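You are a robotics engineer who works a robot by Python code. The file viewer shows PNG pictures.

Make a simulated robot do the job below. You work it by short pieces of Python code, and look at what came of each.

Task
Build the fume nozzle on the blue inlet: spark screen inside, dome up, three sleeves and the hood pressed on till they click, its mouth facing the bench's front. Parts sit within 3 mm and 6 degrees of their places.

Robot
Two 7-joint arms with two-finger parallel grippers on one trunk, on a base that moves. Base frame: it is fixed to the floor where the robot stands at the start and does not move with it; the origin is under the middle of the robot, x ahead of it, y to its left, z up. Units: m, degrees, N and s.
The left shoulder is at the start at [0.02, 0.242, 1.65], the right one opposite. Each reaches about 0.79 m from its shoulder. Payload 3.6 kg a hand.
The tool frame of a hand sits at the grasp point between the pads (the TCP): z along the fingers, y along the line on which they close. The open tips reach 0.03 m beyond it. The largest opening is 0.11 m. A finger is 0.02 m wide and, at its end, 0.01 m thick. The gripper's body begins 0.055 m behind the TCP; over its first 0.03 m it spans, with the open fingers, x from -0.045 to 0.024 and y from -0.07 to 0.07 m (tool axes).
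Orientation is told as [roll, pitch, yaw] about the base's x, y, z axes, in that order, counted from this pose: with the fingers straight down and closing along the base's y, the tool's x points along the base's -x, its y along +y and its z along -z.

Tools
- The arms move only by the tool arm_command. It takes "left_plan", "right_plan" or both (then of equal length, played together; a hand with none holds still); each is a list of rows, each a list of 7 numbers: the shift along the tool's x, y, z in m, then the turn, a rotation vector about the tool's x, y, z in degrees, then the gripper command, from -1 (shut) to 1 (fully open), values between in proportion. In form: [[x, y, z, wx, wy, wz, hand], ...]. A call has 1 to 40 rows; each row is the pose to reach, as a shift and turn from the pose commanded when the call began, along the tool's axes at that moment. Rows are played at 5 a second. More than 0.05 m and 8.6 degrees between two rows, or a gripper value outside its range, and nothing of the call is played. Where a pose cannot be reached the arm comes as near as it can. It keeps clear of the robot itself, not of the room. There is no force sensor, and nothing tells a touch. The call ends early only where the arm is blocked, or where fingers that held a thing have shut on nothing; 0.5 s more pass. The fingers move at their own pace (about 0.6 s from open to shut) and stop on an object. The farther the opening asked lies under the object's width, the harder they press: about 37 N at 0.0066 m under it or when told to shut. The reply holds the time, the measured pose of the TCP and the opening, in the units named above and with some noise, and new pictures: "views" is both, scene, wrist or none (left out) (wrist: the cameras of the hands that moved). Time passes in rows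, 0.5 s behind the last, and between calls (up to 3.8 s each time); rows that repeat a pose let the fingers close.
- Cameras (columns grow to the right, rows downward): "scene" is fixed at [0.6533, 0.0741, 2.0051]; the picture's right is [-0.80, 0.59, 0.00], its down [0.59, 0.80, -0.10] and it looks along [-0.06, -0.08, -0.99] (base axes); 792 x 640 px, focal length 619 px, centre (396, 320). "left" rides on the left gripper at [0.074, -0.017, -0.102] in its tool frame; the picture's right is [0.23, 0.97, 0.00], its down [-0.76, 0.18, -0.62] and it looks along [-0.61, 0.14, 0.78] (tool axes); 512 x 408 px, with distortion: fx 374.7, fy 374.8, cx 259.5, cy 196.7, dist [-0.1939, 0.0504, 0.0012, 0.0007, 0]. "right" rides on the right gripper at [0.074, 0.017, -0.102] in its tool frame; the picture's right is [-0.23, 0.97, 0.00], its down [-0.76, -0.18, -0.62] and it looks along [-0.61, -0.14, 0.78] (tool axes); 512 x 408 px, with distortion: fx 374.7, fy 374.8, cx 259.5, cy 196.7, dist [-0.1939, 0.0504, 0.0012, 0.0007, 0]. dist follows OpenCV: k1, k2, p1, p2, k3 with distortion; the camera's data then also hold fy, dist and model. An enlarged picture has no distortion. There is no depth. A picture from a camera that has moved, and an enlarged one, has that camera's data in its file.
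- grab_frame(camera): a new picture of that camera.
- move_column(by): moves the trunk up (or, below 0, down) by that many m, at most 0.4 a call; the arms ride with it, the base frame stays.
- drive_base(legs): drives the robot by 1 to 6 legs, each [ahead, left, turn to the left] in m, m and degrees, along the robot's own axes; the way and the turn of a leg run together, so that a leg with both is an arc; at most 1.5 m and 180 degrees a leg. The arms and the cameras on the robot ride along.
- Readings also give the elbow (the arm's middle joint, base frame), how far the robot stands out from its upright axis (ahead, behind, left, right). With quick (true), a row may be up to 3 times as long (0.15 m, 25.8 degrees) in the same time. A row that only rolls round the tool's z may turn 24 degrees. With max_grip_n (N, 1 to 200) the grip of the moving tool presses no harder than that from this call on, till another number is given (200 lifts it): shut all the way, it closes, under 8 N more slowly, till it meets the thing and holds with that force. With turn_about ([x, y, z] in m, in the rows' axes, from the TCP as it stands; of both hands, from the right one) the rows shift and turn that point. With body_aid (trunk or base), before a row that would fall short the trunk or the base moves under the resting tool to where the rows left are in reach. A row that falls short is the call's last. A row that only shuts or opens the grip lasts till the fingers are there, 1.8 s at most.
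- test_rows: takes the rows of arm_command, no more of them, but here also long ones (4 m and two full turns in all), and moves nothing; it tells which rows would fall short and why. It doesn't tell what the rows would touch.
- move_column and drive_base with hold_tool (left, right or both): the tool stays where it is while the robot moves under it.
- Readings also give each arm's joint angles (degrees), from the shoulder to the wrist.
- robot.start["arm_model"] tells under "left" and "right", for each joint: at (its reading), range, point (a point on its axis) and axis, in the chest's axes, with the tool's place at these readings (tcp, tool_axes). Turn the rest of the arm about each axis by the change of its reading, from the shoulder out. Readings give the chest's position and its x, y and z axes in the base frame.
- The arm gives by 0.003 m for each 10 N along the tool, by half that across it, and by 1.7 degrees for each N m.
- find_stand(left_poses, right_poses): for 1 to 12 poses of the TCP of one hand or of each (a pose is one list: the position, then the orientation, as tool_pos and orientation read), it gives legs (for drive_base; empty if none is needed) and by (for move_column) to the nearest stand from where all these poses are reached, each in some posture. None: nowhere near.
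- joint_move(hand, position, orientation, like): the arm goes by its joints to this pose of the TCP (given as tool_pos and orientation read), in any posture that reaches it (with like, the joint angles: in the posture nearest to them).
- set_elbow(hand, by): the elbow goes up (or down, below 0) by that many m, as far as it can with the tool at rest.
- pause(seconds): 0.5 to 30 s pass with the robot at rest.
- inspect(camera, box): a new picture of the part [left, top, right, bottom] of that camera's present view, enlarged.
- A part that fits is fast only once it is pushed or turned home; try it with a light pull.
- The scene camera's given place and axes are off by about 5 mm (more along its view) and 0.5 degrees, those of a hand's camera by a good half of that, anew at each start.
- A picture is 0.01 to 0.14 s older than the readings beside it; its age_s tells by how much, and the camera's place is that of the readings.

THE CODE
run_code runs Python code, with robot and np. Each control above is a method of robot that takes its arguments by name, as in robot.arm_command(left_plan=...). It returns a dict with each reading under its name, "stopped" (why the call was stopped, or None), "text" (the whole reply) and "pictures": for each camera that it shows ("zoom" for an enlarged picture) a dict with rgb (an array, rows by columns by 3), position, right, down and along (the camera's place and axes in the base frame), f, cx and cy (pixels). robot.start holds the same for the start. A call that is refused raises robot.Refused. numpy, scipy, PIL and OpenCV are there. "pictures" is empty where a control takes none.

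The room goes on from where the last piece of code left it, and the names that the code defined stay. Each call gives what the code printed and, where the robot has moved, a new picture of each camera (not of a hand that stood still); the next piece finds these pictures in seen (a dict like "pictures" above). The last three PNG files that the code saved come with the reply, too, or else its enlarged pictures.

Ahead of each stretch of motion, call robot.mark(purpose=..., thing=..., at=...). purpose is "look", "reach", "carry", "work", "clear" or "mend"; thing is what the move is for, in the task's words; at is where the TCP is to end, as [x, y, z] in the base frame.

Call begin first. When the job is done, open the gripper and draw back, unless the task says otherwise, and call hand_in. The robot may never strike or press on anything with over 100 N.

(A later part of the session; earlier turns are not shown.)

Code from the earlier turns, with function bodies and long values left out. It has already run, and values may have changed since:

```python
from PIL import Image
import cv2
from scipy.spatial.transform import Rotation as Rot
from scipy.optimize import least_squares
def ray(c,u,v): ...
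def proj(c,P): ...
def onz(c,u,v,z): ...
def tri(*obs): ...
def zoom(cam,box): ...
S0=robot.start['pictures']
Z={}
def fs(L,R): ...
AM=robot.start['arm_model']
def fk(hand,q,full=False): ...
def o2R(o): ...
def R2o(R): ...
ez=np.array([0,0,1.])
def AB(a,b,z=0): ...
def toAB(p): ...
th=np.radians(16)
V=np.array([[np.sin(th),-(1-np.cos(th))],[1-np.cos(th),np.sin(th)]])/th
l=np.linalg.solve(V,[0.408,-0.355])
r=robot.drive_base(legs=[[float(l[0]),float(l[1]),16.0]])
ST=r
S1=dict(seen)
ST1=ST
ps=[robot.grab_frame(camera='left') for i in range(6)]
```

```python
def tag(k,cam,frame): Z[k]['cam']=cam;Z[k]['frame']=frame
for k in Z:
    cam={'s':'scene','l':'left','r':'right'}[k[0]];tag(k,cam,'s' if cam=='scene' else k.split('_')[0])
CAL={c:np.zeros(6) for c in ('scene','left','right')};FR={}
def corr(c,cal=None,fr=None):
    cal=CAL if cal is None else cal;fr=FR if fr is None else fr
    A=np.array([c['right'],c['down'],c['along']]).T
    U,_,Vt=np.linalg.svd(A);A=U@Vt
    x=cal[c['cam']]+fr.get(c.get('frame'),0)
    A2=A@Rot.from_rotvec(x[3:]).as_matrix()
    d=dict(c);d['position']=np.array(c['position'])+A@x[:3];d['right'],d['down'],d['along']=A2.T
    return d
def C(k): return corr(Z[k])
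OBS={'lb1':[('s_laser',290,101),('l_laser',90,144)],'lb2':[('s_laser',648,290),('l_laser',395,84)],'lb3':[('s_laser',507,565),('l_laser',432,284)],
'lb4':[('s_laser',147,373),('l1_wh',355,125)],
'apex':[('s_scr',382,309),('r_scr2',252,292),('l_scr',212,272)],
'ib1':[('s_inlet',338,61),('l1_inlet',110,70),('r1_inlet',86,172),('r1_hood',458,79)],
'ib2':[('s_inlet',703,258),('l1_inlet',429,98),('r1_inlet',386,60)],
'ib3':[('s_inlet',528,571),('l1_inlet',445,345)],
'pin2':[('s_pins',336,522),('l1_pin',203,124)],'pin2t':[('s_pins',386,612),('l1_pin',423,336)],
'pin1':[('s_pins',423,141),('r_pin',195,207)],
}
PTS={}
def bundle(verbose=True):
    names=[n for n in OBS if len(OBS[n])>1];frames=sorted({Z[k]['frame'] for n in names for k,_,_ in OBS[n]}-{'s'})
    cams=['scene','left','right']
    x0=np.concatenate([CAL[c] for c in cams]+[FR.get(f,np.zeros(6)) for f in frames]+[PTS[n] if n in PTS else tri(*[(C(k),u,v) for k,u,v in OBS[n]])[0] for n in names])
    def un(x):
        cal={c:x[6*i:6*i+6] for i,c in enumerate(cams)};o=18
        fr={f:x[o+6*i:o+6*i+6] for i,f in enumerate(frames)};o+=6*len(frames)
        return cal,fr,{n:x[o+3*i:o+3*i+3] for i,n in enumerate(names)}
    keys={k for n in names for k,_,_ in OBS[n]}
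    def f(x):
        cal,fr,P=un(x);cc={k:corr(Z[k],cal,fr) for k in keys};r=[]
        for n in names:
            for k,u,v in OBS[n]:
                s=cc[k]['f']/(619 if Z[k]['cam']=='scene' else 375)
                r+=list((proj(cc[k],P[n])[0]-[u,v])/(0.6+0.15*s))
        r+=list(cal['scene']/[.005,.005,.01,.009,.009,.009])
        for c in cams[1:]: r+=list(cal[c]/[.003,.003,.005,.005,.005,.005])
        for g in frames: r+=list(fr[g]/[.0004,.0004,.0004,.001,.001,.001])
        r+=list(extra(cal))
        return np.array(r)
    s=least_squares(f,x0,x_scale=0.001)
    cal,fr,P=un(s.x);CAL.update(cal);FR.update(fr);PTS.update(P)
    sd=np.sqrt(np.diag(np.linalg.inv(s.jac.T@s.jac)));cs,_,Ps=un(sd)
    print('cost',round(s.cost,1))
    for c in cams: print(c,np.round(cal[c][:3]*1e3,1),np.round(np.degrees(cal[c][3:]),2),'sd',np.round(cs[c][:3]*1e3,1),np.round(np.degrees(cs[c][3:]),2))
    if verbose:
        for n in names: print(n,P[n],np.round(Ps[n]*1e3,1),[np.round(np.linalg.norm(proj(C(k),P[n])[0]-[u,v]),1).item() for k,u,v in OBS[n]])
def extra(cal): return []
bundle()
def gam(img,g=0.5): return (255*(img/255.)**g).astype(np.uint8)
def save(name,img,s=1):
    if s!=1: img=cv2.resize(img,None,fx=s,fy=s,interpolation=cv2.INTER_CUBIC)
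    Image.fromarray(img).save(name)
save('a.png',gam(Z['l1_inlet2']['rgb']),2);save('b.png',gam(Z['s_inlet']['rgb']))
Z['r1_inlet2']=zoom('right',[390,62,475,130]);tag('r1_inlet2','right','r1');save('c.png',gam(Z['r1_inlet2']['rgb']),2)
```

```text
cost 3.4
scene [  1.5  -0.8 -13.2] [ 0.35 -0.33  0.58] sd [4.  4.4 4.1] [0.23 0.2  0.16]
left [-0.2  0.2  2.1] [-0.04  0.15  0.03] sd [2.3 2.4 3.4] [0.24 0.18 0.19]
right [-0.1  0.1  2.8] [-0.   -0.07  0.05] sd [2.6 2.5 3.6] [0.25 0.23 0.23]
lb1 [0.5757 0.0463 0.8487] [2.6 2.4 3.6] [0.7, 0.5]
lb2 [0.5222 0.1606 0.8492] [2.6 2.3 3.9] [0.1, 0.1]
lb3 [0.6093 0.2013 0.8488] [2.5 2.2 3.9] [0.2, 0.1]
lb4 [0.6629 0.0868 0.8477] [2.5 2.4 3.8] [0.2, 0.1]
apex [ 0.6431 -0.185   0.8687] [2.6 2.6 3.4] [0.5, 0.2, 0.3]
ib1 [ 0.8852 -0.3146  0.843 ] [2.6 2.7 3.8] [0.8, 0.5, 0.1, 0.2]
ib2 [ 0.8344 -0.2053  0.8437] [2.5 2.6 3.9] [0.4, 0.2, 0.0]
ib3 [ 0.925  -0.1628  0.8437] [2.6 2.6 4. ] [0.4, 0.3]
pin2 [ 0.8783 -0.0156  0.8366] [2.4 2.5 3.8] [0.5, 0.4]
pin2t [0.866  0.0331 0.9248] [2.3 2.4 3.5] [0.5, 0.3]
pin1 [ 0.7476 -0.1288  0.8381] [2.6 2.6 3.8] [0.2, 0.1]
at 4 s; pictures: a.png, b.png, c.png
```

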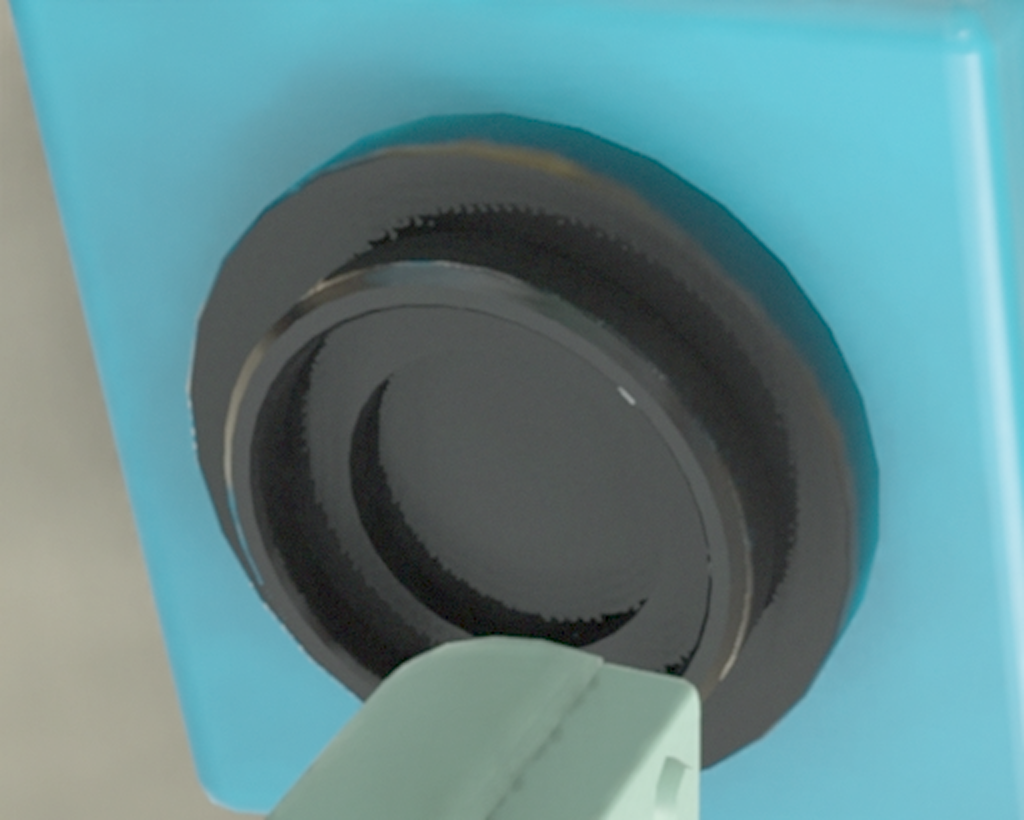

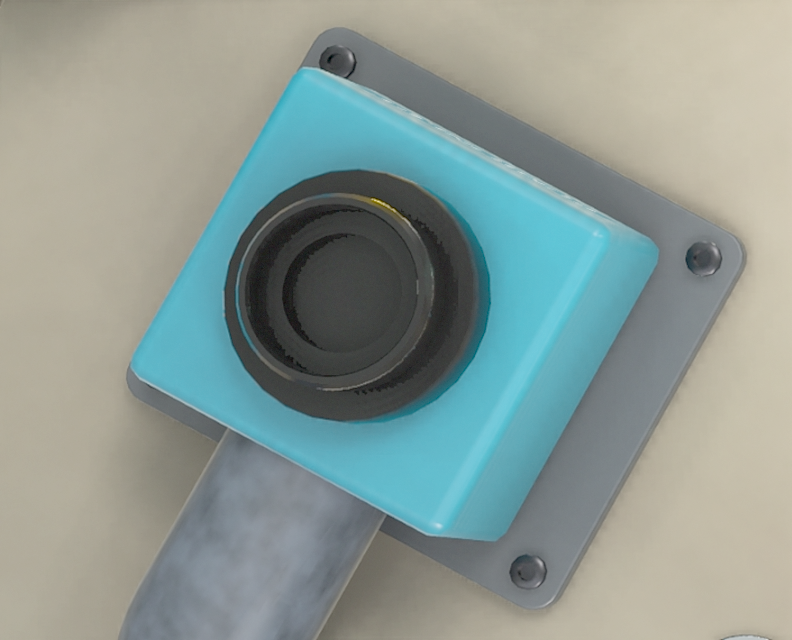

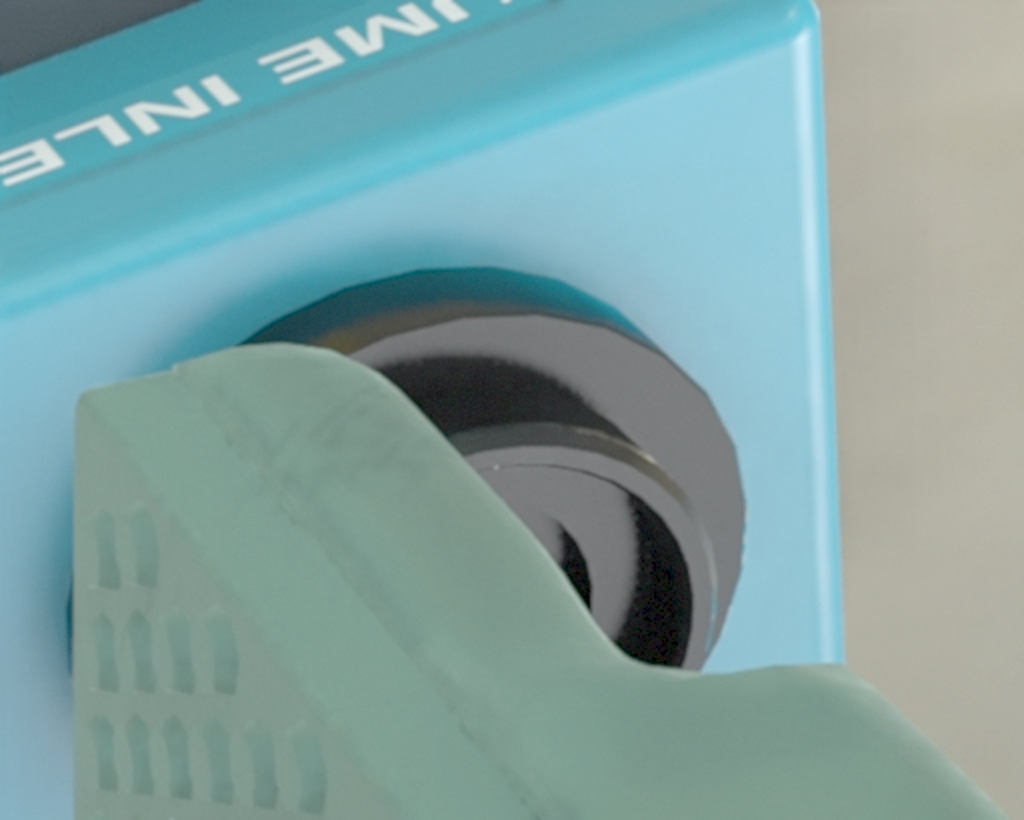

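```python
def fitcirc(obs,xy,z0=0.9,fix=None,pr=True):
    names=list(obs);cc={k:C(k) for n in names for k,_ in obs[n]}
    rays={n:[ray(cc[k],*p) for k,pp in obs[n] for p in pp] for n in names}
    def f(x):
        r=[]
        for i,n in enumerate(names):
            zz,rad=x[2+2*i:4+2*i]
            for o,d in rays[n]:
                p=o+d*(zz-o[2])/d[2];r.append((np.hypot(*(p[:2]-x[:2]))-rad)*1e3)
        if fix is not None: r+=list((x[:2]-fix)*1e4)
        return np.array(r)
    s=least_squares(f,np.r_[xy,[z0,0.02]*len(names)],x_scale=0.001)
    out={n:s.x[2+2*i:4+2*i] for i,n in enumerate(names)};out['xy']=s.x[:2]
    if pr: print('xy',s.x[:2],'rms mm',np.sqrt(np.mean(s.fun**2)).round(2),{n:(round(out[n][0].item(),4),'dia',round(out[n][1].item()*2e3,1)) for n in names})
    return out
def h(pp,s=2): return [((u+.5)/s-.5,(v+.5)/s-.5) for u,v in pp]
INL={'rim_in':[('l1_inlet2',h([(252,470),(270,382),(325,330),(420,305),(520,325),(620,397),(690,492),(710,585),(700,645),(275,560),(330,635)])),
   ('s_inlet',[(246,292),(333,204),(417,292),(331,378),(271,232),(272,353),(393,353)]),
   ('r1_inlet2',h([(520,465),(605,477),(660,520),(692,600),(686,655)]))],
 'ledge_in':[('l1_inlet2',h([(388,377),(350,460),(370,545),(420,605),(470,633),(600,641),(645,605)])),('s_inlet',[(282,292),(300,250),(340,234),(300,336),(342,353),(385,335)]),('r1_inlet2',h([(560,522),(585,560),(592,605)]))],
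 'flange_top':[('l1_inlet2',h([(191,400),(225,255),(330,172),(450,148),(640,205),(770,330),(848,500),(810,690)])),('r1_inlet2',h([(400,332),(520,314),(600,325),(700,385),(745,500)])),('s_inlet',[(224,292),(262,203),(350,171),(350,420),(262,383),(474,295)])],
 'flange_bot':[('l1_inlet2',h([(500,114),(650,160),(780,265),(860,400),(878,500)])),('r1_inlet2',h([(300,310),(470,267),(580,288)])),('s_inlet',[(491,295),(465,218),(465,373)])]}
IN=fitcirc(INL,[0.905,-0.239])
print((PTS['ib1']+PTS['ib3'])/2, np.degrees(np.arctan2(*(PTS['ib3']-PTS['ib2'])[1::-1])),np.degrees(np.arctan2(*(PTS['ib2']-PTS['ib1'])[1::-1]))-90)
SCR={'top':[('s_scr',[(249,330),(396,183),(545,330),(397,476),(292,226),(501,434)]),('r_scr2',[(118,243),(245,134),(366,225),(150,175),(330,162),(135,288)]),('l_scr',[(141,195),(210,136),(300,168),(367,260),(335,317)])],
 'bot':[('s_scr',[(410,495),(559,350),(515,452)]),('r_scr2',[(235,76),(150,105),(320,103),(352,150),(110,175)]),('l_scr',[(255,99),(330,122),(385,172),(200,115)])]}
SC=fitcirc(SCR,[0.643,-0.185],0.85)
```

```text
xy [ 0.9054 -0.2383] rms mm 0.32 {'rim_in': (0.9232, 'dia', 45.5), 'ledge_in': (0.9157, 'dia', 31.9), 'flange_top': (0.9101, 'dia', 67.4), 'flange_bot': (0.8987, 'dia', 68.3)}
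[ 0.9051 -0.2387  0.8434] 25.123143108471922 24.954326882390376
xy [ 0.643 -0.185] rms mm 0.22 {'top': (0.8524, 'dia', 43.6), 'bot': (0.8353, 'dia', 44.0)}
at 4 s; pictures: none, as the robot has not moved
```

```python
Z['rf_a']=zoom('right',[60,140,160,220]);Z['rf_b']=zoom('right',[380,80,480,160])
Z['lf_a']=zoom('left',[50,82,150,162]);Z['lf_b']=zoom('left',[360,140,460,220])
for k in ('rf_a','rf_b'): tag(k,'right','f1')
for k in ('lf_a','lf_b'): tag(k,'left','f1')
save('a.png',Z['rf_a']['rgb'],2);save('b.png',Z['rf_b']['rgb'],2)
```

```text
at 4 s; pictures: a.png, b.png
```

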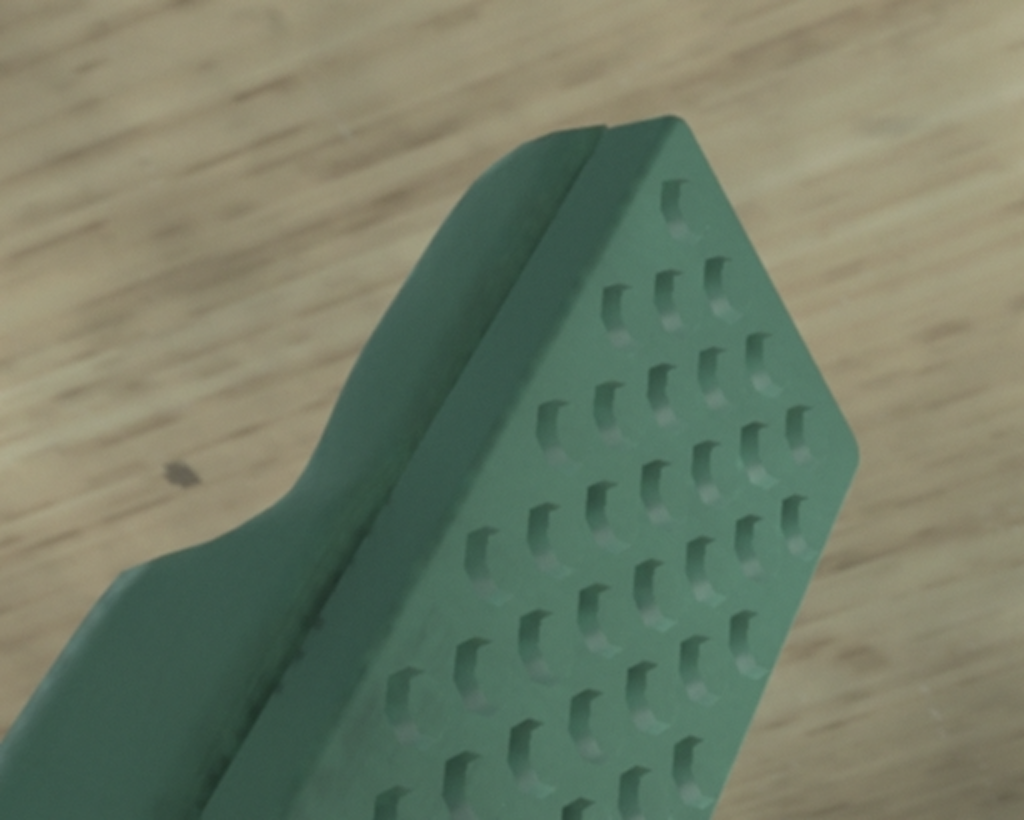

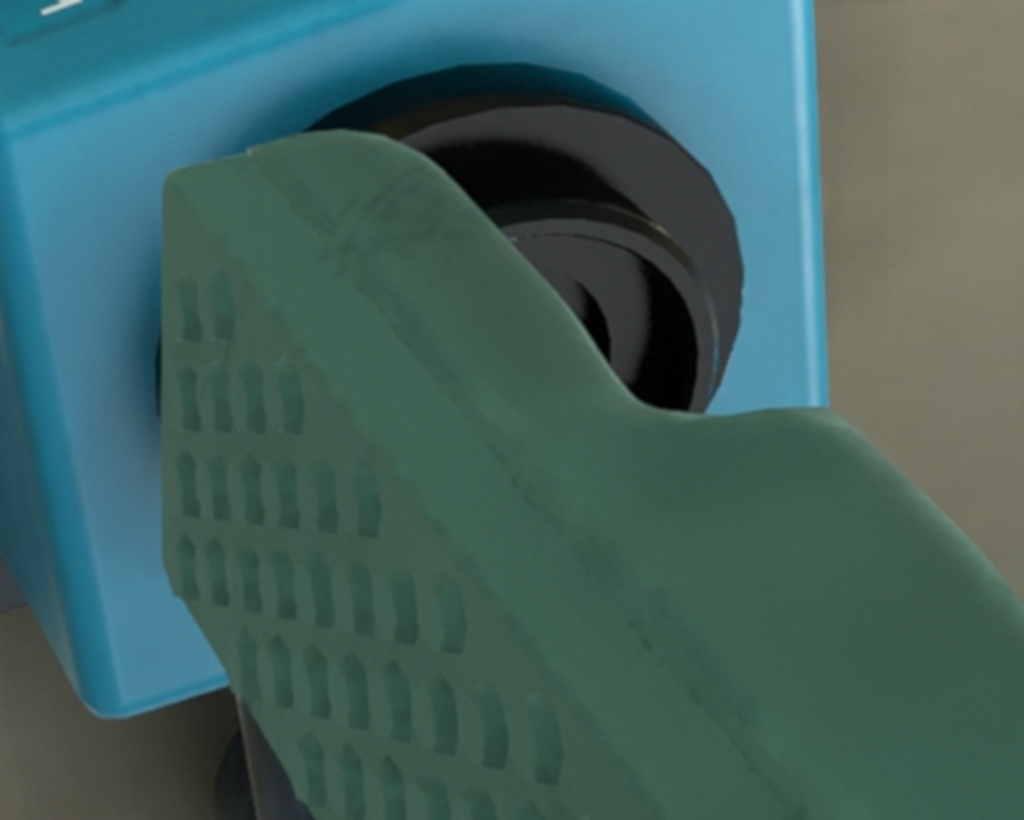

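```python
def pose(st,hand): return np.array(st[hand+'_tool_pos']),o2R(st[hand+'_orientation'])
def intool(c,st,hand):
    p,R=pose(st,hand);d=dict(c);d['position']=R.T@(np.array(c['position'])-p)
    for a in ('right','down','along'): d[a]=R.T@np.array(c[a])
    return d
for hand in ('left','right'):
    for c,st in ((S0[hand],robot.start),(S1[hand],ST1)):
        d=intool(c,st,hand);print(hand,d['position'],d['right'],d['down'],d['along'])
def ony(c,u,v,y):
    o,d=ray(c,u,v);return o+d*(y-o[1])/d[1]
for k,pp,y in (('rf_a',h([(683,115),(862,452)]),-0.055),('rf_b',h([(164,172),(163,580)]),0.055)):
    for p in pp: print(k,ony(intool(Z[k],ST1,'right'),*p,y))
save('a.png',Z['lf_a']['rgb'],2);save('b.png',Z['lf_b']['rgb'],2)
```

```text
left [ 0.0723 -0.016  -0.1029] [0.2263 0.974  0.0008] [-0.7623  0.1777 -0.6223] [-0.6063  0.1402  0.7829]
left [ 0.0738 -0.0169 -0.1031] [0.2258 0.9742 0.0019] [-0.7616  0.1778 -0.6233] [-0.6075  0.1393  0.7821]
right [ 0.074   0.0189 -0.1014] [-0.2266  0.9739 -0.0008] [-0.7606 -0.1774 -0.6245] [-0.6085 -0.141   0.781 ]
right [ 0.0749  0.0164 -0.1013] [-0.2256  0.9742 -0.0012] [-0.7604 -0.1768 -0.6249] [-0.6091 -0.1401  0.7806]
rf_a [ 0.0113 -0.055   0.0285]
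rf_a [-0.0075 -0.055   0.0284]
rf_b [0.0105 0.055  0.0308]
rf_b [-0.0094  0.055   0.0306]
at 4 s; pictures: a.png, b.png
```

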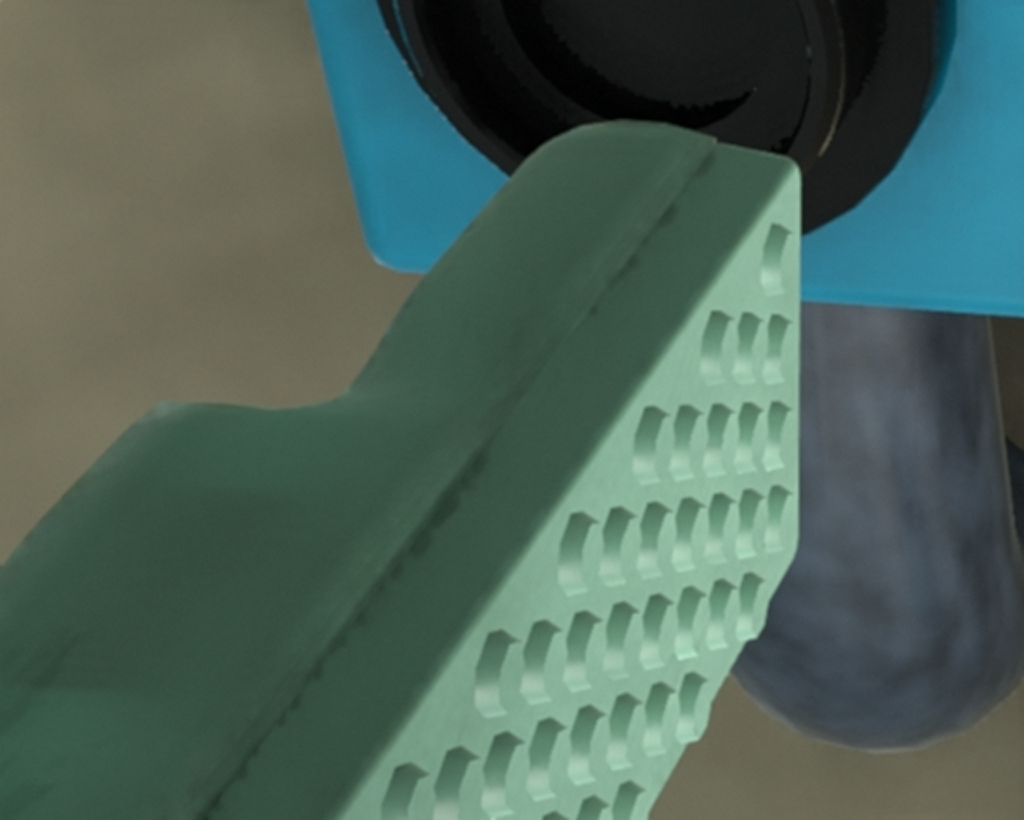

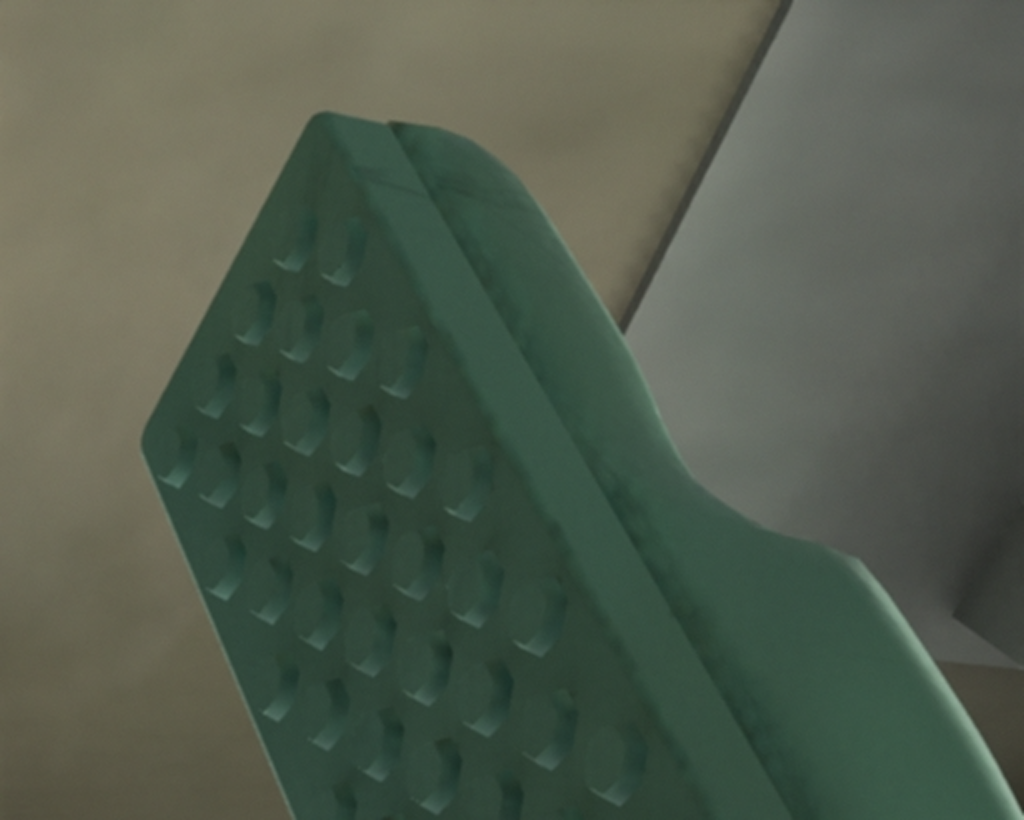

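```python
def mount(hand):
    s=1 if hand=='left' else -1
    A=np.array([[0.2261*s,0.9741,0],[-0.7612,0.1772*s,-0.6237],[-0.6078,0.1405*s,0.7817]]).T
    U,_,Vt=np.linalg.svd(A);return np.array([0.074,-0.0172*s,-0.102]),U@Vt
def fuse(c,st,hand):
    if c.get('fused'): return
    p,R=pose(st,hand);t,A=mount(hand)
    c['position']=(np.array(c['position'])+p+R@t)/2
    M=np.array([c['right'],c['down'],c['along']]).T+R@A
    U,_,Vt=np.linalg.svd(M);c['right'],c['down'],c['along']=(U@Vt).T;c['fused']=True
for k,c in Z.items():
    if c['cam']!='scene': fuse(c,ST1 if '1' in c['frame'] else robot.start,c['cam'])
def toolcam(k,cal=None):
    c=dict(Z[k]);t,A=mount(c['cam']);c['position']=t;c['right'],c['down'],c['along']=A.T;c['frame']=None
    return corr(c,cal)
FING=[('rf_a',h([(683,115),(862,452)]),-1),('rf_b',h([(164,172),(163,580)]),1),('lf_a',h([(800,158),(798,555)]),-1),('lf_b',h([(316,110),(139,440)]),1)]
def fingres(cal,w=0.0099,e=0.0005,zt=0.030):
    r=[]
    for k,pp,s in FING:
        c=toolcam(k,cal)
        r+=list((proj(c,[[w,s*(0.055+e),zt],[-w,s*(0.055+e),zt]])-pp).ravel())
    return np.array(r)
def extra(cal):
    r0=fingres(cal)
    J=np.stack([fingres(cal,w=0.0103)-r0,fingres(cal,e=0.0009)-r0,fingres(cal,zt=0.0307)-r0],1)
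    sg=1.5;x=np.linalg.solve(J.T@J/sg**2+np.eye(3),-J.T@r0/sg**2);extra.x=x
    return np.r_[(r0+J@x)/sg,x]
bundle();print(extra(CAL))
IN=fitcirc(INL,[0.905,-0.239]);SC=fitcirc(SCR,[0.643,-0.185],0.85)

from scipy.interpolate import PchipInterpolator
CMD={hd:pose(ST,hd) for hd in ('left','right')};GRIP={'left':1.0,'right':1.0}
def g_of(gap): return float(np.clip(gap/0.11*2-1,-1,1))
def path(hand,wps,vmax=0.04,wmax=7.5,blend=0.04,n=None):
    """wps: list of (pos,[r,p,y] (yaw may be unwrapped),grip or None). Rounded corners, eased speed. Gives world poses."""
    p,R=CMD[hand];K=[np.r_[p,R2o(R),GRIP[hand]]]
    for w in wps: K.append(np.r_[w[0],w[1],K[-1][6] if len(w)<3 or w[2] is None else w[2]])
    K=np.array(K);K[0,5]+=360*np.round((K[1,5]-K[0,5])/360)
    def L(a,b): return max(np.linalg.norm(a[:3]-b[:3])/vmax,np.linalg.norm(a[3:6]-b[3:6])/wmax,1e-6)
    D=[K[0]]
    for i in range(1,len(K)-1):
        fa=min(0.5,blend/vmax/L(K[i-1],K[i]));fb=min(0.5,blend/vmax/L(K[i],K[i+1]))
        a=K[i]+(K[i-1]-K[i])*fa;b=K[i]+(K[i+1]-K[i])*fb
        for t in np.linspace(0,1,12): D.append((1-t)**2*a+2*t*(1-t)*K[i]+t*t*b)
    D.append(K[-1]);D=np.array(D);s=np.r_[0,np.cumsum([L(a,b) for a,b in zip(D,D[1:])])]
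    def prof(n): return np.minimum(1,np.minimum(np.arange(1,n+1),np.arange(n,0,-1))/3.)
    if n is None:
        n=2
        while prof(n).sum()<s[-1]: n+=1
    u=np.cumsum(prof(n));u=u/u[-1]*s[-1]
    X=np.stack([np.interp(u,s,D[:,j]) for j in range(7)],1)
    return [(x[:3],o2R(x[3:6]),float(x[6])) for x in X]
def rows(hand,P):
    p0,Rc=CMD[hand]
    return [[float(v) for v in np.r_[Rc.T@(p-p0),Rot.from_matrix(Rc.T@R).as_rotvec(degrees=True),g]] for p,R,g in P]
def show(r,hands=('left','right')):
    print('t',r['t'],'stopped',r['stopped'],'chest',r['chest position'])
    for hd in hands: print(hd,r[hd+'_tool_pos'],r[hd+'_orientation'],'gap',r[hd+'_finger_gap'],'q',r[hd+'_joint angles'],'elbow',r[hd+'_elbow'],'| cmd',CMD[hd][0],R2o(CMD[hd][1]).round(2))
def play(left=None,right=None,**kw):
    global ST
    PP={k:v for k,v in (('left',left),('right',right)) if v}
    n=max(len(v) for v in PP.values())
    for k in PP: PP[k]=PP[k]+[PP[k][-1]]*(n-len(PP[k]))
    r=robot.arm_command(**{k+'_plan':rows(k,v) for k,v in PP.items()},**kw);ST=r
    for k,v in PP.items():
        GRIP[k]=v[-1][2];CMD[k]=(v[-1][0],v[-1][1]) if not r['stopped'] else pose(r,k)
    show(r,list(PP))
    if r['stopped']: print(r['text'])
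    return r
def test(left=None,right=None):
    PP={k:v for k,v in (('left',left),('right',right)) if v}
    n=max(len(v) for v in PP.values())
    r=robot.test_rows(**{k+'_plan':rows(k,v+[v[-1]]*(n-len(v))) for k,v in PP.items()});print(n,r['text'])
def shot(k,cam,P=None,size=90,box=None):
    if box is None:
        c=dict(robot.grab_frame(camera=cam)['pictures'][cam]);c['cam']=cam
        u,v=proj(corr(c),P)[0];W,H=(792,640) if cam=='scene' else (512,408);w=size/2;hh=w*0.8
        u=np.clip(u,w,W-w);v=np.clip(v,hh,H-hh);box=[u-w,v-hh,u+w,v+hh]
    Z[k]=zoom(cam,box);tag(k,cam,'s' if cam=='scene' else k.split('_')[0])
    if cam!='scene': fuse(Z[k],ST,cam)
    return Z[k]
```

```text
cost 10.1
scene [  1.4  -1.8 -17.6] [ 0.42 -0.25  0.54] sd [3.7 4.3 2.2] [0.21 0.18 0.13]
left [-1.3  0.2 -2.8] [-0.09  0.29  0.09] sd [0.5 0.7 1.1] [0.18 0.14 0.07]
right [ 0.5 -0.2  0.7] [ 0.   -0.19 -0.09] sd [0.5 0.6 1.1] [0.18 0.17 0.08]
lb1 [0.5731 0.0456 0.8515] [1.2 0.9 2.2] [0.6, 0.4]
lb2 [0.5195 0.16   0.8521] [1.2 0.9 2.4] [0.1, 0.1]
lb3 [0.6067 0.2008 0.852 ] [1.3 1.  2.4] [0.1, 0.1]
lb4 [0.6604 0.0862 0.8511] [1.2 1.  2.1] [0.1, 0.1]
apex [ 0.6408 -0.1862  0.8708] [1.1 1.1 1.9] [0.5, 0.1, 0.3]
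ib1 [ 0.8832 -0.3155  0.8455] [1.3 1.1 2.5] [0.5, 0.4, 0.0, 0.1]
ib2 [ 0.8325 -0.2064  0.8454] [1.1 1.1 2.3] [0.2, 0.2, 0.1]
ib3 [ 0.923  -0.1636  0.8462] [1.4 1.3 2.9] [0.3, 0.2]
pin2 [ 0.8761 -0.0162  0.8396] [1.3 1.2 2.4] [0.6, 0.5]
pin2t [0.864  0.0325 0.9276] [1.1 1.2 1.9] [0.3, 0.2]
pin1 [ 0.7455 -0.1299  0.8394] [1.2 1.2 2.3] [0.0, 0.0]
[-0.7318 -0.9203  0.7176  0.9741  0.1136  1.502  -0.0245 -1.632   0.0132
  0.5286 -0.0531 -0.5617  0.3382 -1.0148 -0.3716  1.0856 -0.4876 -0.3328
  0.1768]
xy [ 0.9036 -0.2395] rms mm 0.31 {'rim_in': (0.9255, 'dia', 45.6), 'ledge_in': (0.9179, 'dia', 32.1), 'flange_top': (0.9124, 'dia', 67.5), 'flange_bot': (0.901, 'dia', 68.5)}
xy [ 0.6407 -0.1861] rms mm 0.22 {'top': (0.8545, 'dia', 43.6), 'bot': (0.8373, 'dia', 44.0)}
at 4 s; pictures: none, as the robot has not moved
```

```python
robot.mark(purpose='reach',thing='spark screen',at=[0.641,-0.186,0.878])
ST=robot.move_column(by=-0.34,hold_tool='both');print(ST['text'])
CMD={hd:pose(ST,hd) for hd in ('left','right')}
```

```text
t: 5.5
left_tool_pos: [0.7659, -0.1292, 1.207]
left_orientation: [0.0, 0.0, 16.5]
left_finger_gap: 0.1102
left_joint angles: [15.6, -6.7, -18.5, 88.8, 48.4, -134.0, 69.0]
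left_elbow: [0.4792, -0.1143, 1.3463]
left hand out of reach, approached as far as the arm can: row 1
right_tool_pos: [0.8119, -0.4358, 1.19]
right_orientation: [0.0, 0.1, 16.3]
right_finger_gap: 0.1101
right_joint angles: [5.7, 7.3, -13.1, 101.7, 58.3, -133.7, 64.3]
right_elbow: [0.5671, -0.5817, 1.3304]
trunk travel left (down, up): [-0.75, 0.013]
robot x, y, heading: [0.4092, -0.3399, 16.4]
stands out: [0.455, 0.319, 0.301, 0.332]
chest position: [0.4119, -0.3386, 1.6358]
chest axes: [[0.9593, 0.2823, 0.0001], [-0.2823, 0.9593, 0.0], [-0.0001, 0.0, 1.0]]
at 5 s; pictures: scene
```

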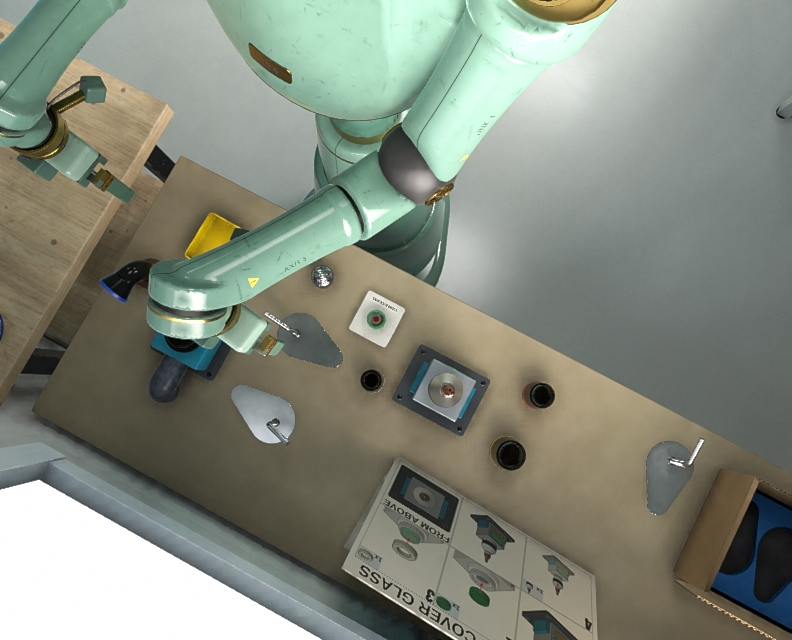

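```python
dz=0.33
pl=path('left',[([0.68,0.12,1.21],[0,0,40]),([0.556,0.29,1.21],[0,0,55])])
pr=path('right',[([0.641,-0.186,1.19],[0,0,65],g_of(0.07))])
test(left=pl,right=pr)
def longp(wps): return [(np.array(w[0],float),o2R(w[1]),1.0) for w in wps]
test(left=longp([([0.68,0.12,1.21],[0,0,40]),([0.556,0.29,1.21],[0,0,55]),([0.556,0.29,1.0+dz],[0,0,55]),([0.556,0.29,0.885+dz],[0,0,55]),([0.556,0.29,1.13+dz],[0,0,55]),([0.7,0.0,1.13+dz],[0,0,25]),([0.904,-0.24,1.02+dz],[0,0,-10]),([0.904,-0.24,0.95+dz],[0,0,-10]),([0.904,-0.24,1.16+dz],[0,0,-10])]))
test(left=longp([([0.68,0.12,1.21],[0,0,40]),([0.556,0.29,1.21],[0,0,55])]),right=longp([([0.73,-0.3,1.19],[0,0,40]),([0.641,-0.186,1.19],[0,0,65]),([0.641,-0.186,0.98+dz],[0,0,65]),([0.641,-0.186,0.878+dz],[0,0,65]),([0.641,-0.186,1.0+dz],[0,0,65]),([0.904,-0.24,1.0+dz],[0,0,40]),([0.904,-0.24,0.95+dz],[0,0,40]),([0.904,-0.38,1.0+dz],[0,0,40]),([0.904,-0.38,0.89+dz],[0,0,40]),([0.904,-0.24,1.19+dz],[0,0,40])]))
```

```text
14 every row is in reach
9 every row is in reach
10 every row is in reach
at 5 s; pictures: scene
```

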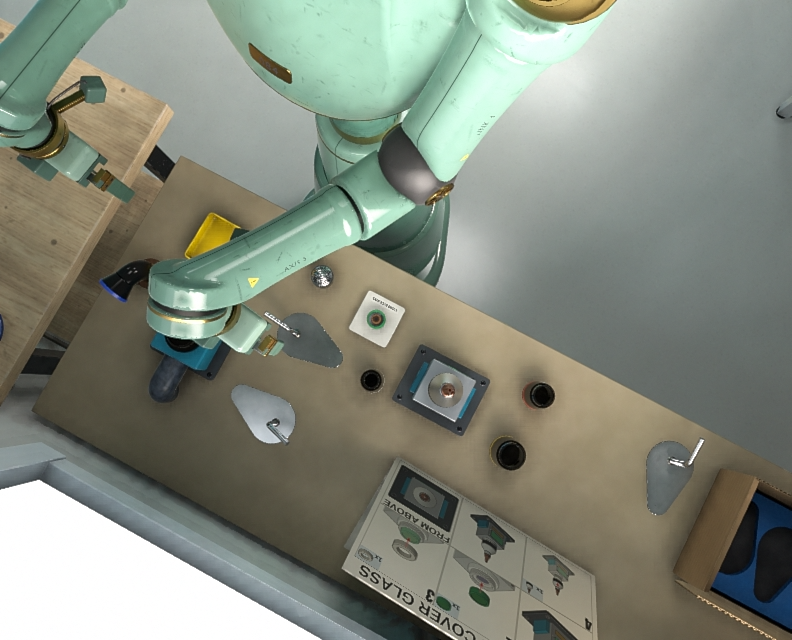

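```python
scn=dict(S0['scene']);scn['cam']='scene'
Y0=onz(corr(scn),510.5,455,0.905);print(Y0,onz(corr(scn),541.5,395.5,0.905),onz(corr(scn),371,380.5,0.905))
robot.mark(purpose='reach',thing='spark screen',at=[0.641,-0.186,0.878])
wl=[([0.68,0.10,1.27],[0,0,38]),([Y0[0],Y0[1],1.325],[0,0,50],g_of(0.095))]
wr=[([0.745,-0.35,1.23],[0,0,38]),([0.641,-0.186,1.275],[0,0,65],g_of(0.07))]
pl=path('left',wl);pr=path('right',wr,n=len(pl))
test(pl,pr)
r=play(pl,pr)
```

```text
[0.5646 0.2857 0.905 ] [0.4556 0.2368 0.905 ] [0.6834 0.0316 0.905 ]
14 every row is in reach
t 8.8 stopped None chest [0.4117, -0.3383, 1.636]
left [0.564, 0.2872, 1.3228] [0.1, -0.1, 49.9] gap 0.096 q [40.9, 6.2, 62.1, 93.4, 27.9, -153.3, 24.3] elbow [0.5472, 0.0158, 1.4114] | cmd [0.5646 0.2857 1.325 ] [ 0.  0. 50.]
right [0.6388, -0.1865, 1.2727] [-0.2, 0.1, 64.9] gap 0.0688 q [28.5, -6.5, -66.0, 97.8, 87.9, -150.8, 88.7] elbow [0.6357, -0.4618, 1.3741] | cmd [ 0.641 -0.186  1.275] [ 0.  0. 65.]
at 9 s; pictures: scene, right, left
```

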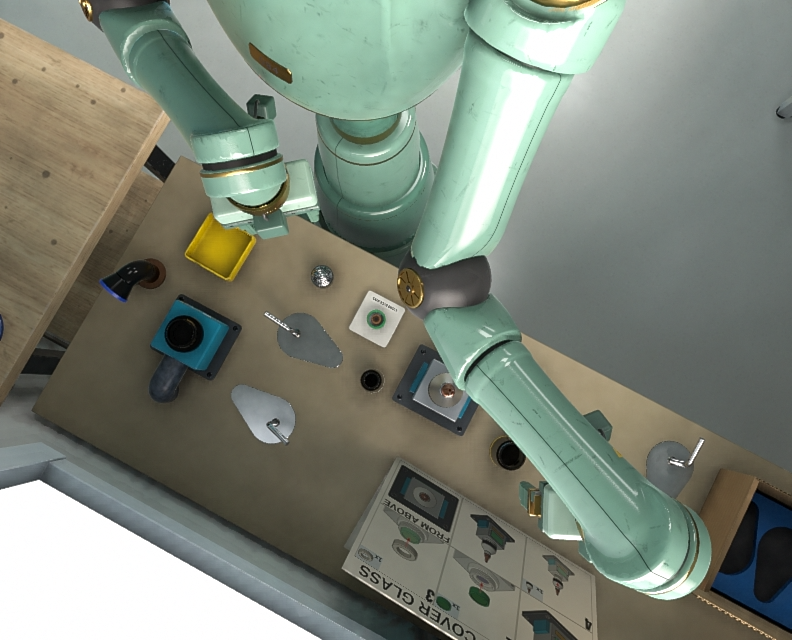

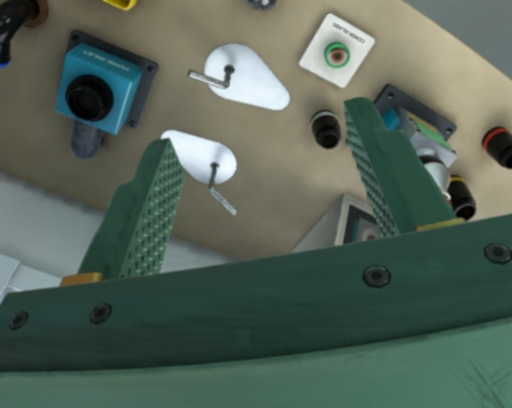

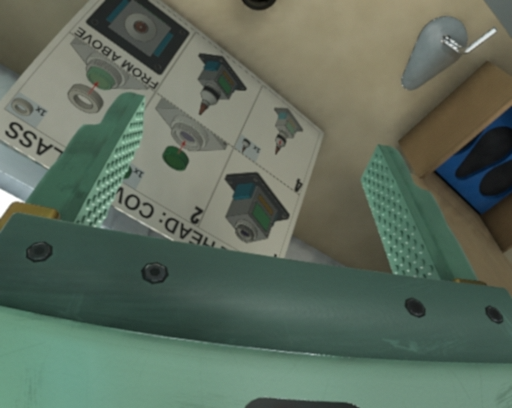

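```python
def chest(st): return np.array(st['chest position']),np.array(st['chest axes']).T
def jac(hand,q):
    P,Q=fk(hand,q);J=np.zeros((6,7))
    for i in range(7):
        d=np.array(q,float);d[i]+=0.01;P2,Q2=fk(hand,d)
        J[:3,i]=(P2-P)/np.radians(0.01);J[3:,i]=Rot.from_matrix(Q2@Q.T).as_rotvec()/np.radians(0.01)
    return P,Q,J
def ik(hand,q,p,R,ch):
    cp,cR=ch;p=cR.T@(p-cp);R=cR.T@R;q=np.array(q,float)
    for it in range(40):
        P,Q,J=jac(hand,q);e=np.r_[p-P,Rot.from_matrix(R@Q.T).as_rotvec()]
        if np.linalg.norm(e)<1e-4: break
        dq=J.T@np.linalg.solve(J@J.T+1e-5*np.eye(6),e);dq*=min(1,0.05/np.abs(dq).max());q+=np.degrees(dq)
    return q
def armpts(hand,q,ch):
    P,Q,pts=fk(hand,q,True);return np.array([ch[0]+ch[1]@p for p in pts])
def swivel(hand,q,ch):
    a=armpts(hand,q,ch);s,e,w=a[1],a[3],a[5];u=(w-s)/np.linalg.norm(w-s);l=np.cross(ez,u);l/=np.linalg.norm(l);dn=np.cross(l,u)
    return np.degrees(np.arctan2((e-s)@l*(1 if hand=='left' else -1),(e-s)@dn))
def setsw(hand,q,p,R,ch,target):
    q=ik(hand,q,p,R,ch)
    for it in range(300):
        s=swivel(hand,q,ch)
        if abs(s-target)<0.7: break
        n=np.linalg.svd(jac(hand,q)[2])[2][-1]
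        if (swivel(hand,q+n*0.1,ch)-s)*(target-s)<0: n=-n
        q=ik(hand,q+n*1.5,p,R,ch)
    return q
ch=chest(ST)
for hand,q,P in (('left',[15.6,-6.7,-18.5,88.8,48.4,-134.0,69.0],pl),('right',[5.7,7.3,-13.1,101.7,58.3,-133.7,64.3],pr)):
    for p,R,g in P: q=ik(hand,q,p,R,ch)
    print(hand,q.round(1),ST[hand+'_joint angles'],swivel(hand,q,ch),swivel(hand,ST[hand+'_joint angles'],ch))
q=ST['left_joint angles']
for s in (-20,0,20,40,60):
    q=setsw('left',q,*CMD['left'],ch,s);print(s,q.round(0),armpts('left',q,ch)[3])
shot('r2_inlet','right',box=[40,20,180,140]);shot('r2_pin','right',box=[175,40,275,120]);shot('r2_laser','right',box=[300,70,470,190])
```

```text
left [  33.8   10.5   54.6   93.8   67.9 -182.9   61.2] [40.9, 6.2, 62.1, 93.4, 27.9, -153.3, 24.3] -22.344844492627423 -34.20799712194788
right [   6.1  -21.9  -45.4   97.7   59.5 -161.    65.8] [28.5, -6.5, -66.0, 97.8, 87.9, -150.8, 88.7] -11.537884773316527 25.50499881177655
-20 [  34.   11.   54.   94.   66. -181.   59.] [0.514  0.0277 1.3941]
0 [  34.   11.   54.   94.   66. -181.   59.] [0.514  0.0277 1.3941]
20 [  34.   11.   54.   94.   66. -181.   59.] [0.514  0.0277 1.3941]
40 [  34.   11.   54.   94.   66. -181.   59.] [0.514  0.0277 1.3941]
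60 [  34.   11.   54.   94.   66. -181.   59.] [0.514  0.0277 1.3941]
at 9 s; pictures: 057_zoom.png, 058_zoom.png, 059_zoom.png
```

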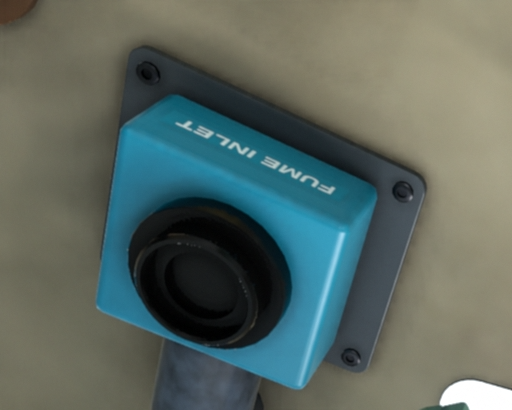

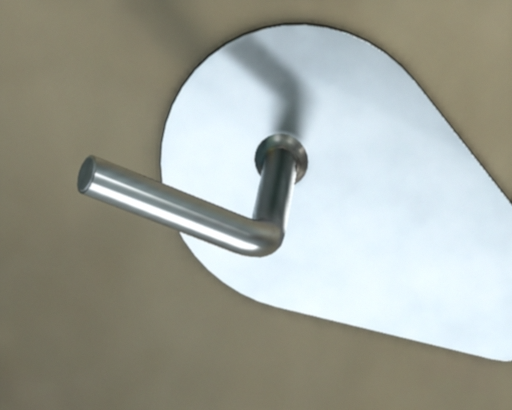

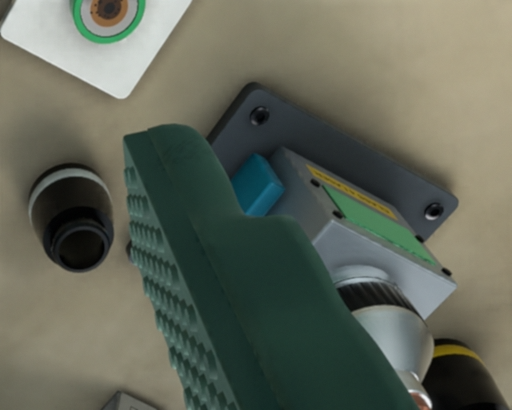

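```python
def iksw(hand,q0,p,R,ch,sw):
    cp,cR=ch;pl_=cR.T@(np.array(p)-cp);Rl=cR.T@R;rg=np.array(AM[hand]['range'])
    def f(q):
        P,Q=fk(hand,q);return np.r_[(P-pl_)*1e3,Rot.from_matrix(Rl@Q.T).as_rotvec(degrees=True)*3,(swivel(hand,q,ch)-sw)*0.1]
    s=least_squares(f,np.clip(q0,rg[:,0]+1,rg[:,1]-1),bounds=(rg[:,0],rg[:,1]));return s.x,s.cost
for sw in (35,45,55,65):
    q,c=iksw('left',[20,50,0,93,100,-145,90],*CMD['left'],ch,sw);print(sw,q.round(0),round(c,3),armpts('left',q,ch)[3])
q45,_=iksw('left',[20,50,0,93,100,-145,90],*CMD['left'],ch,45)
qa=np.array(ST['left_joint angles'])
for t in np.linspace(0,1,6):
    P,Q=fk('left',qa+(q45-qa)*t);print(ch[0]+ch[1]@P,R2o(ch[1]@Q).round(0))
OBS['ib1'].append(('r2_inlet',148,72));OBS['ib2'].append(('r2_inlet',403,191));OBS['ib3'].append(('r2_inlet',351,357))
OBS['pin1'].append(('r2_pin',281,160));OBS['pin1t']=[('s_pins',291,56),('r2_pin',87,174)]
OBS['lb1'].append(('r2_laser',260,116));OBS['lb2'].append(('r2_laser',434,211))
bundle()
```

```text
35 [   6.   41.   25.   94.  102. -154.   81.] 0.0 [0.3494 0.1203 1.4146]
45 [   2.   48.   20.   94.  102. -142.   78.] 0.0 [0.3287 0.1379 1.436 ]
55 [  -1.   55.   16.   94.  102. -131.   75.] 0.0 [0.3122 0.1545 1.4616]
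65 [  -5.   61.   12.   94.  103. -121.   73.] 0.0 [0.3006 0.1696 1.4905]
[0.5644 0.2872 1.3233] [ 0. -0. 50.]
[0.5614 0.3263 1.3434] [ 2. -9. 53.]
[0.5671 0.3444 1.3588] [  3. -14.  53.]
[0.5756 0.3415 1.3614] [  2. -14.  51.]
[0.5777 0.3202 1.3488] [  1. -10.  50.]
[0.5646 0.2857 1.325 ] [ 0. -0. 50.]
cost 12.1
scene [  1.4  -1.5 -16.2] [ 0.4  -0.23  0.55] sd [3.2 4.3 1.9] [0.21 0.16 0.11]
left [-1.7  0.2 -2.9] [-0.1   0.41  0.14] sd [0.4 0.6 1.1] [0.14 0.12 0.06]
right [0.2 0.1 0.6] [ 0.1  -0.1  -0.07] sd [0.3 0.5 1.1] [0.12 0.1  0.06]
lb1 [0.5731 0.0463 0.851 ] [0.8 0.7 1.8] [0.5, 0.3, 0.2]
lb2 [0.5197 0.1608 0.8507] [0.8 0.8 1.9] [0.8, 0.4, 0.5]
lb3 [0.6067 0.2015 0.8517] [1.  0.8 2.2] [0.2, 0.2]
lb4 [0.66   0.0868 0.8521] [0.8 0.9 1.9] [0.9, 0.4]
apex [ 0.6406 -0.1853  0.8703] [0.8 0.7 1.6] [1.0, 0.1, 0.5]
ib1 [ 0.883  -0.3146  0.8447] [1.1 0.8 2. ] [0.7, 0.6, 0.1, 0.2, 0.4]
ib2 [ 0.8321 -0.2054  0.8451] [0.9 0.8 1.9] [0.5, 0.1, 0.1, 0.4]
ib3 [ 0.9226 -0.1627  0.8458] [1.1 1.  2.2] [0.3, 0.3, 0.2]
pin2 [ 0.8756 -0.0153  0.8401] [1.  1.  2.3] [0.5, 0.4]
pin2t [0.8636 0.0332 0.928 ] [0.9 1.  1.8] [0.2, 0.1]
pin1 [ 0.7453 -0.1289  0.839 ] [0.8 0.8 1.9] [0.3, 0.2, 0.2]
pin1t [ 0.7615 -0.176   0.9271] [0.9 0.8 2. ] [0.1, 0.1]
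at 9 s; pictures: none, as the robot has not moved
```

```python
robot.mark(purpose='reach',thing='largest sleeve (yellow band)',at=[float(Y0[0]),float(Y0[1]),0.885])
ST=robot.joint_move(hand='left',position=[float(Y0[0]),float(Y0[1]),1.315],orientation=[0,0,50],like=[float(v) for v in q45]);show(ST)
if not ST['stopped'] and ST['left_elbow'][0]<0.42:
    robot.mark(purpose='reach',thing='spark screen',at=[0.641,-0.186,0.878])
    ST=robot.move_column(by=-0.33);show(ST)
CMD={hd:pose(ST,hd) for hd in ('left','right')}
```

```text
t 11.0 stopped None chest [0.4116, -0.3383, 1.6359]
left [0.5643, 0.2867, 1.3149] [0.1, -0.1, 49.8] gap 0.096 q [0.5, 49.9, 18.2, 92.9, 99.2, -135.0, 74.0] elbow [0.3212, 0.1434, 1.4447] | cmd [0.5646 0.2857 1.325 ] [ 0.  0. 50.]
right [0.6389, -0.1867, 1.2726] [-0.2, 0.1, 64.9] gap 0.0688 q [28.3, -6.6, -65.8, 97.8, 87.8, -151.0, 88.7] elbow [0.6311, -0.4612, 1.374] | cmd [ 0.641 -0.186  1.275] [ 0.  0. 65.]
t 15.5 stopped None chest [0.4333, -0.3309, 1.3065]
left [0.5653, 0.287, 0.9851] [0.0, -0.2, 49.7] gap 0.096 q [-26.3, 80.5, 14.4, 97.2, 106.1, -90.0, 64.8] elbow [0.2974, 0.2057, 1.2551] | cmd [0.5646 0.2857 1.325 ] [ 0.  0. 50.]
right [0.64, -0.186, 0.946] [-0.2, 0.0, 64.9] gap 0.0688 q [63.7, -1.8, -96.9, 101.2, 95.4, -110.6, 92.1] elbow [0.7653, -0.4476, 1.1482] | cmd [ 0.641 -0.186  1.275] [ 0.  0. 65.]
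at 15 s; pictures: scene, right, left
```

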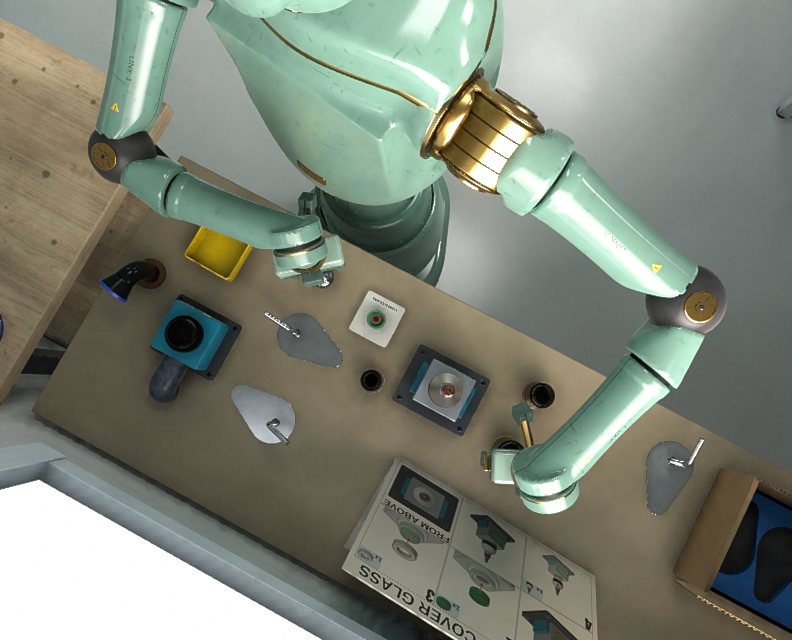

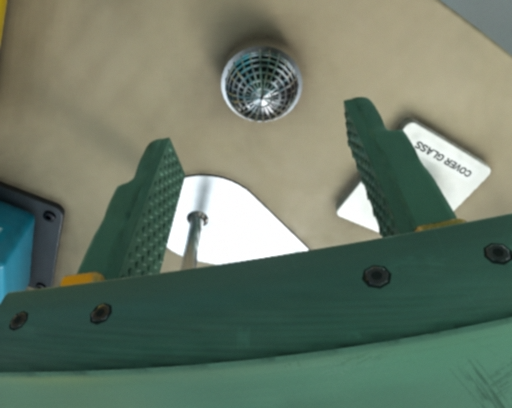

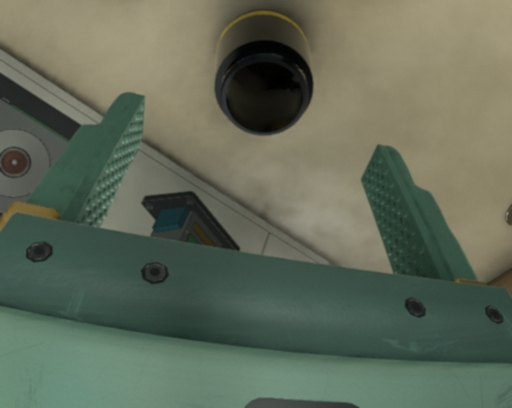

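```python
print(ST['chest axes'],ST['stands out']);ST3=ST
shot('r3_pin','right',box=[155,175,245,247]);shot('r3_bolt','right',box=[5,200,115,295])
shot('r3_scr','right',P=[0.6406,-0.1853,0.855],size=125)
shot('l3_yel','left',box=[180,0,350,140])
shot('r3_fa','right',box=[120,125,210,197]);shot('r3_fb','right',box=[315,85,405,157])
save('a.png',Z['r3_scr']['rgb'],2);save('b.png',gam(Z['l3_yel']['rgb'],0.6),2)
save('c.png',np.vstack([np.hstack([Z['r3_pin']['rgb'],Z['r3_bolt']['rgb']]),np.hstack([Z['r3_fa']['rgb'],Z['r3_fb']['rgb']])]));print(Z['r3_pin']['rgb'].shape)
```

```text
[[0.9575, 0.2817, -0.0622], [-0.2823, 0.9593, -0.0003], [0.0596, 0.0178, 0.9981]] [0.383, 0.319, 0.624, 0.296]
(410, 512, 3)
at 15 s; pictures: a.png, b.png, c.png
```

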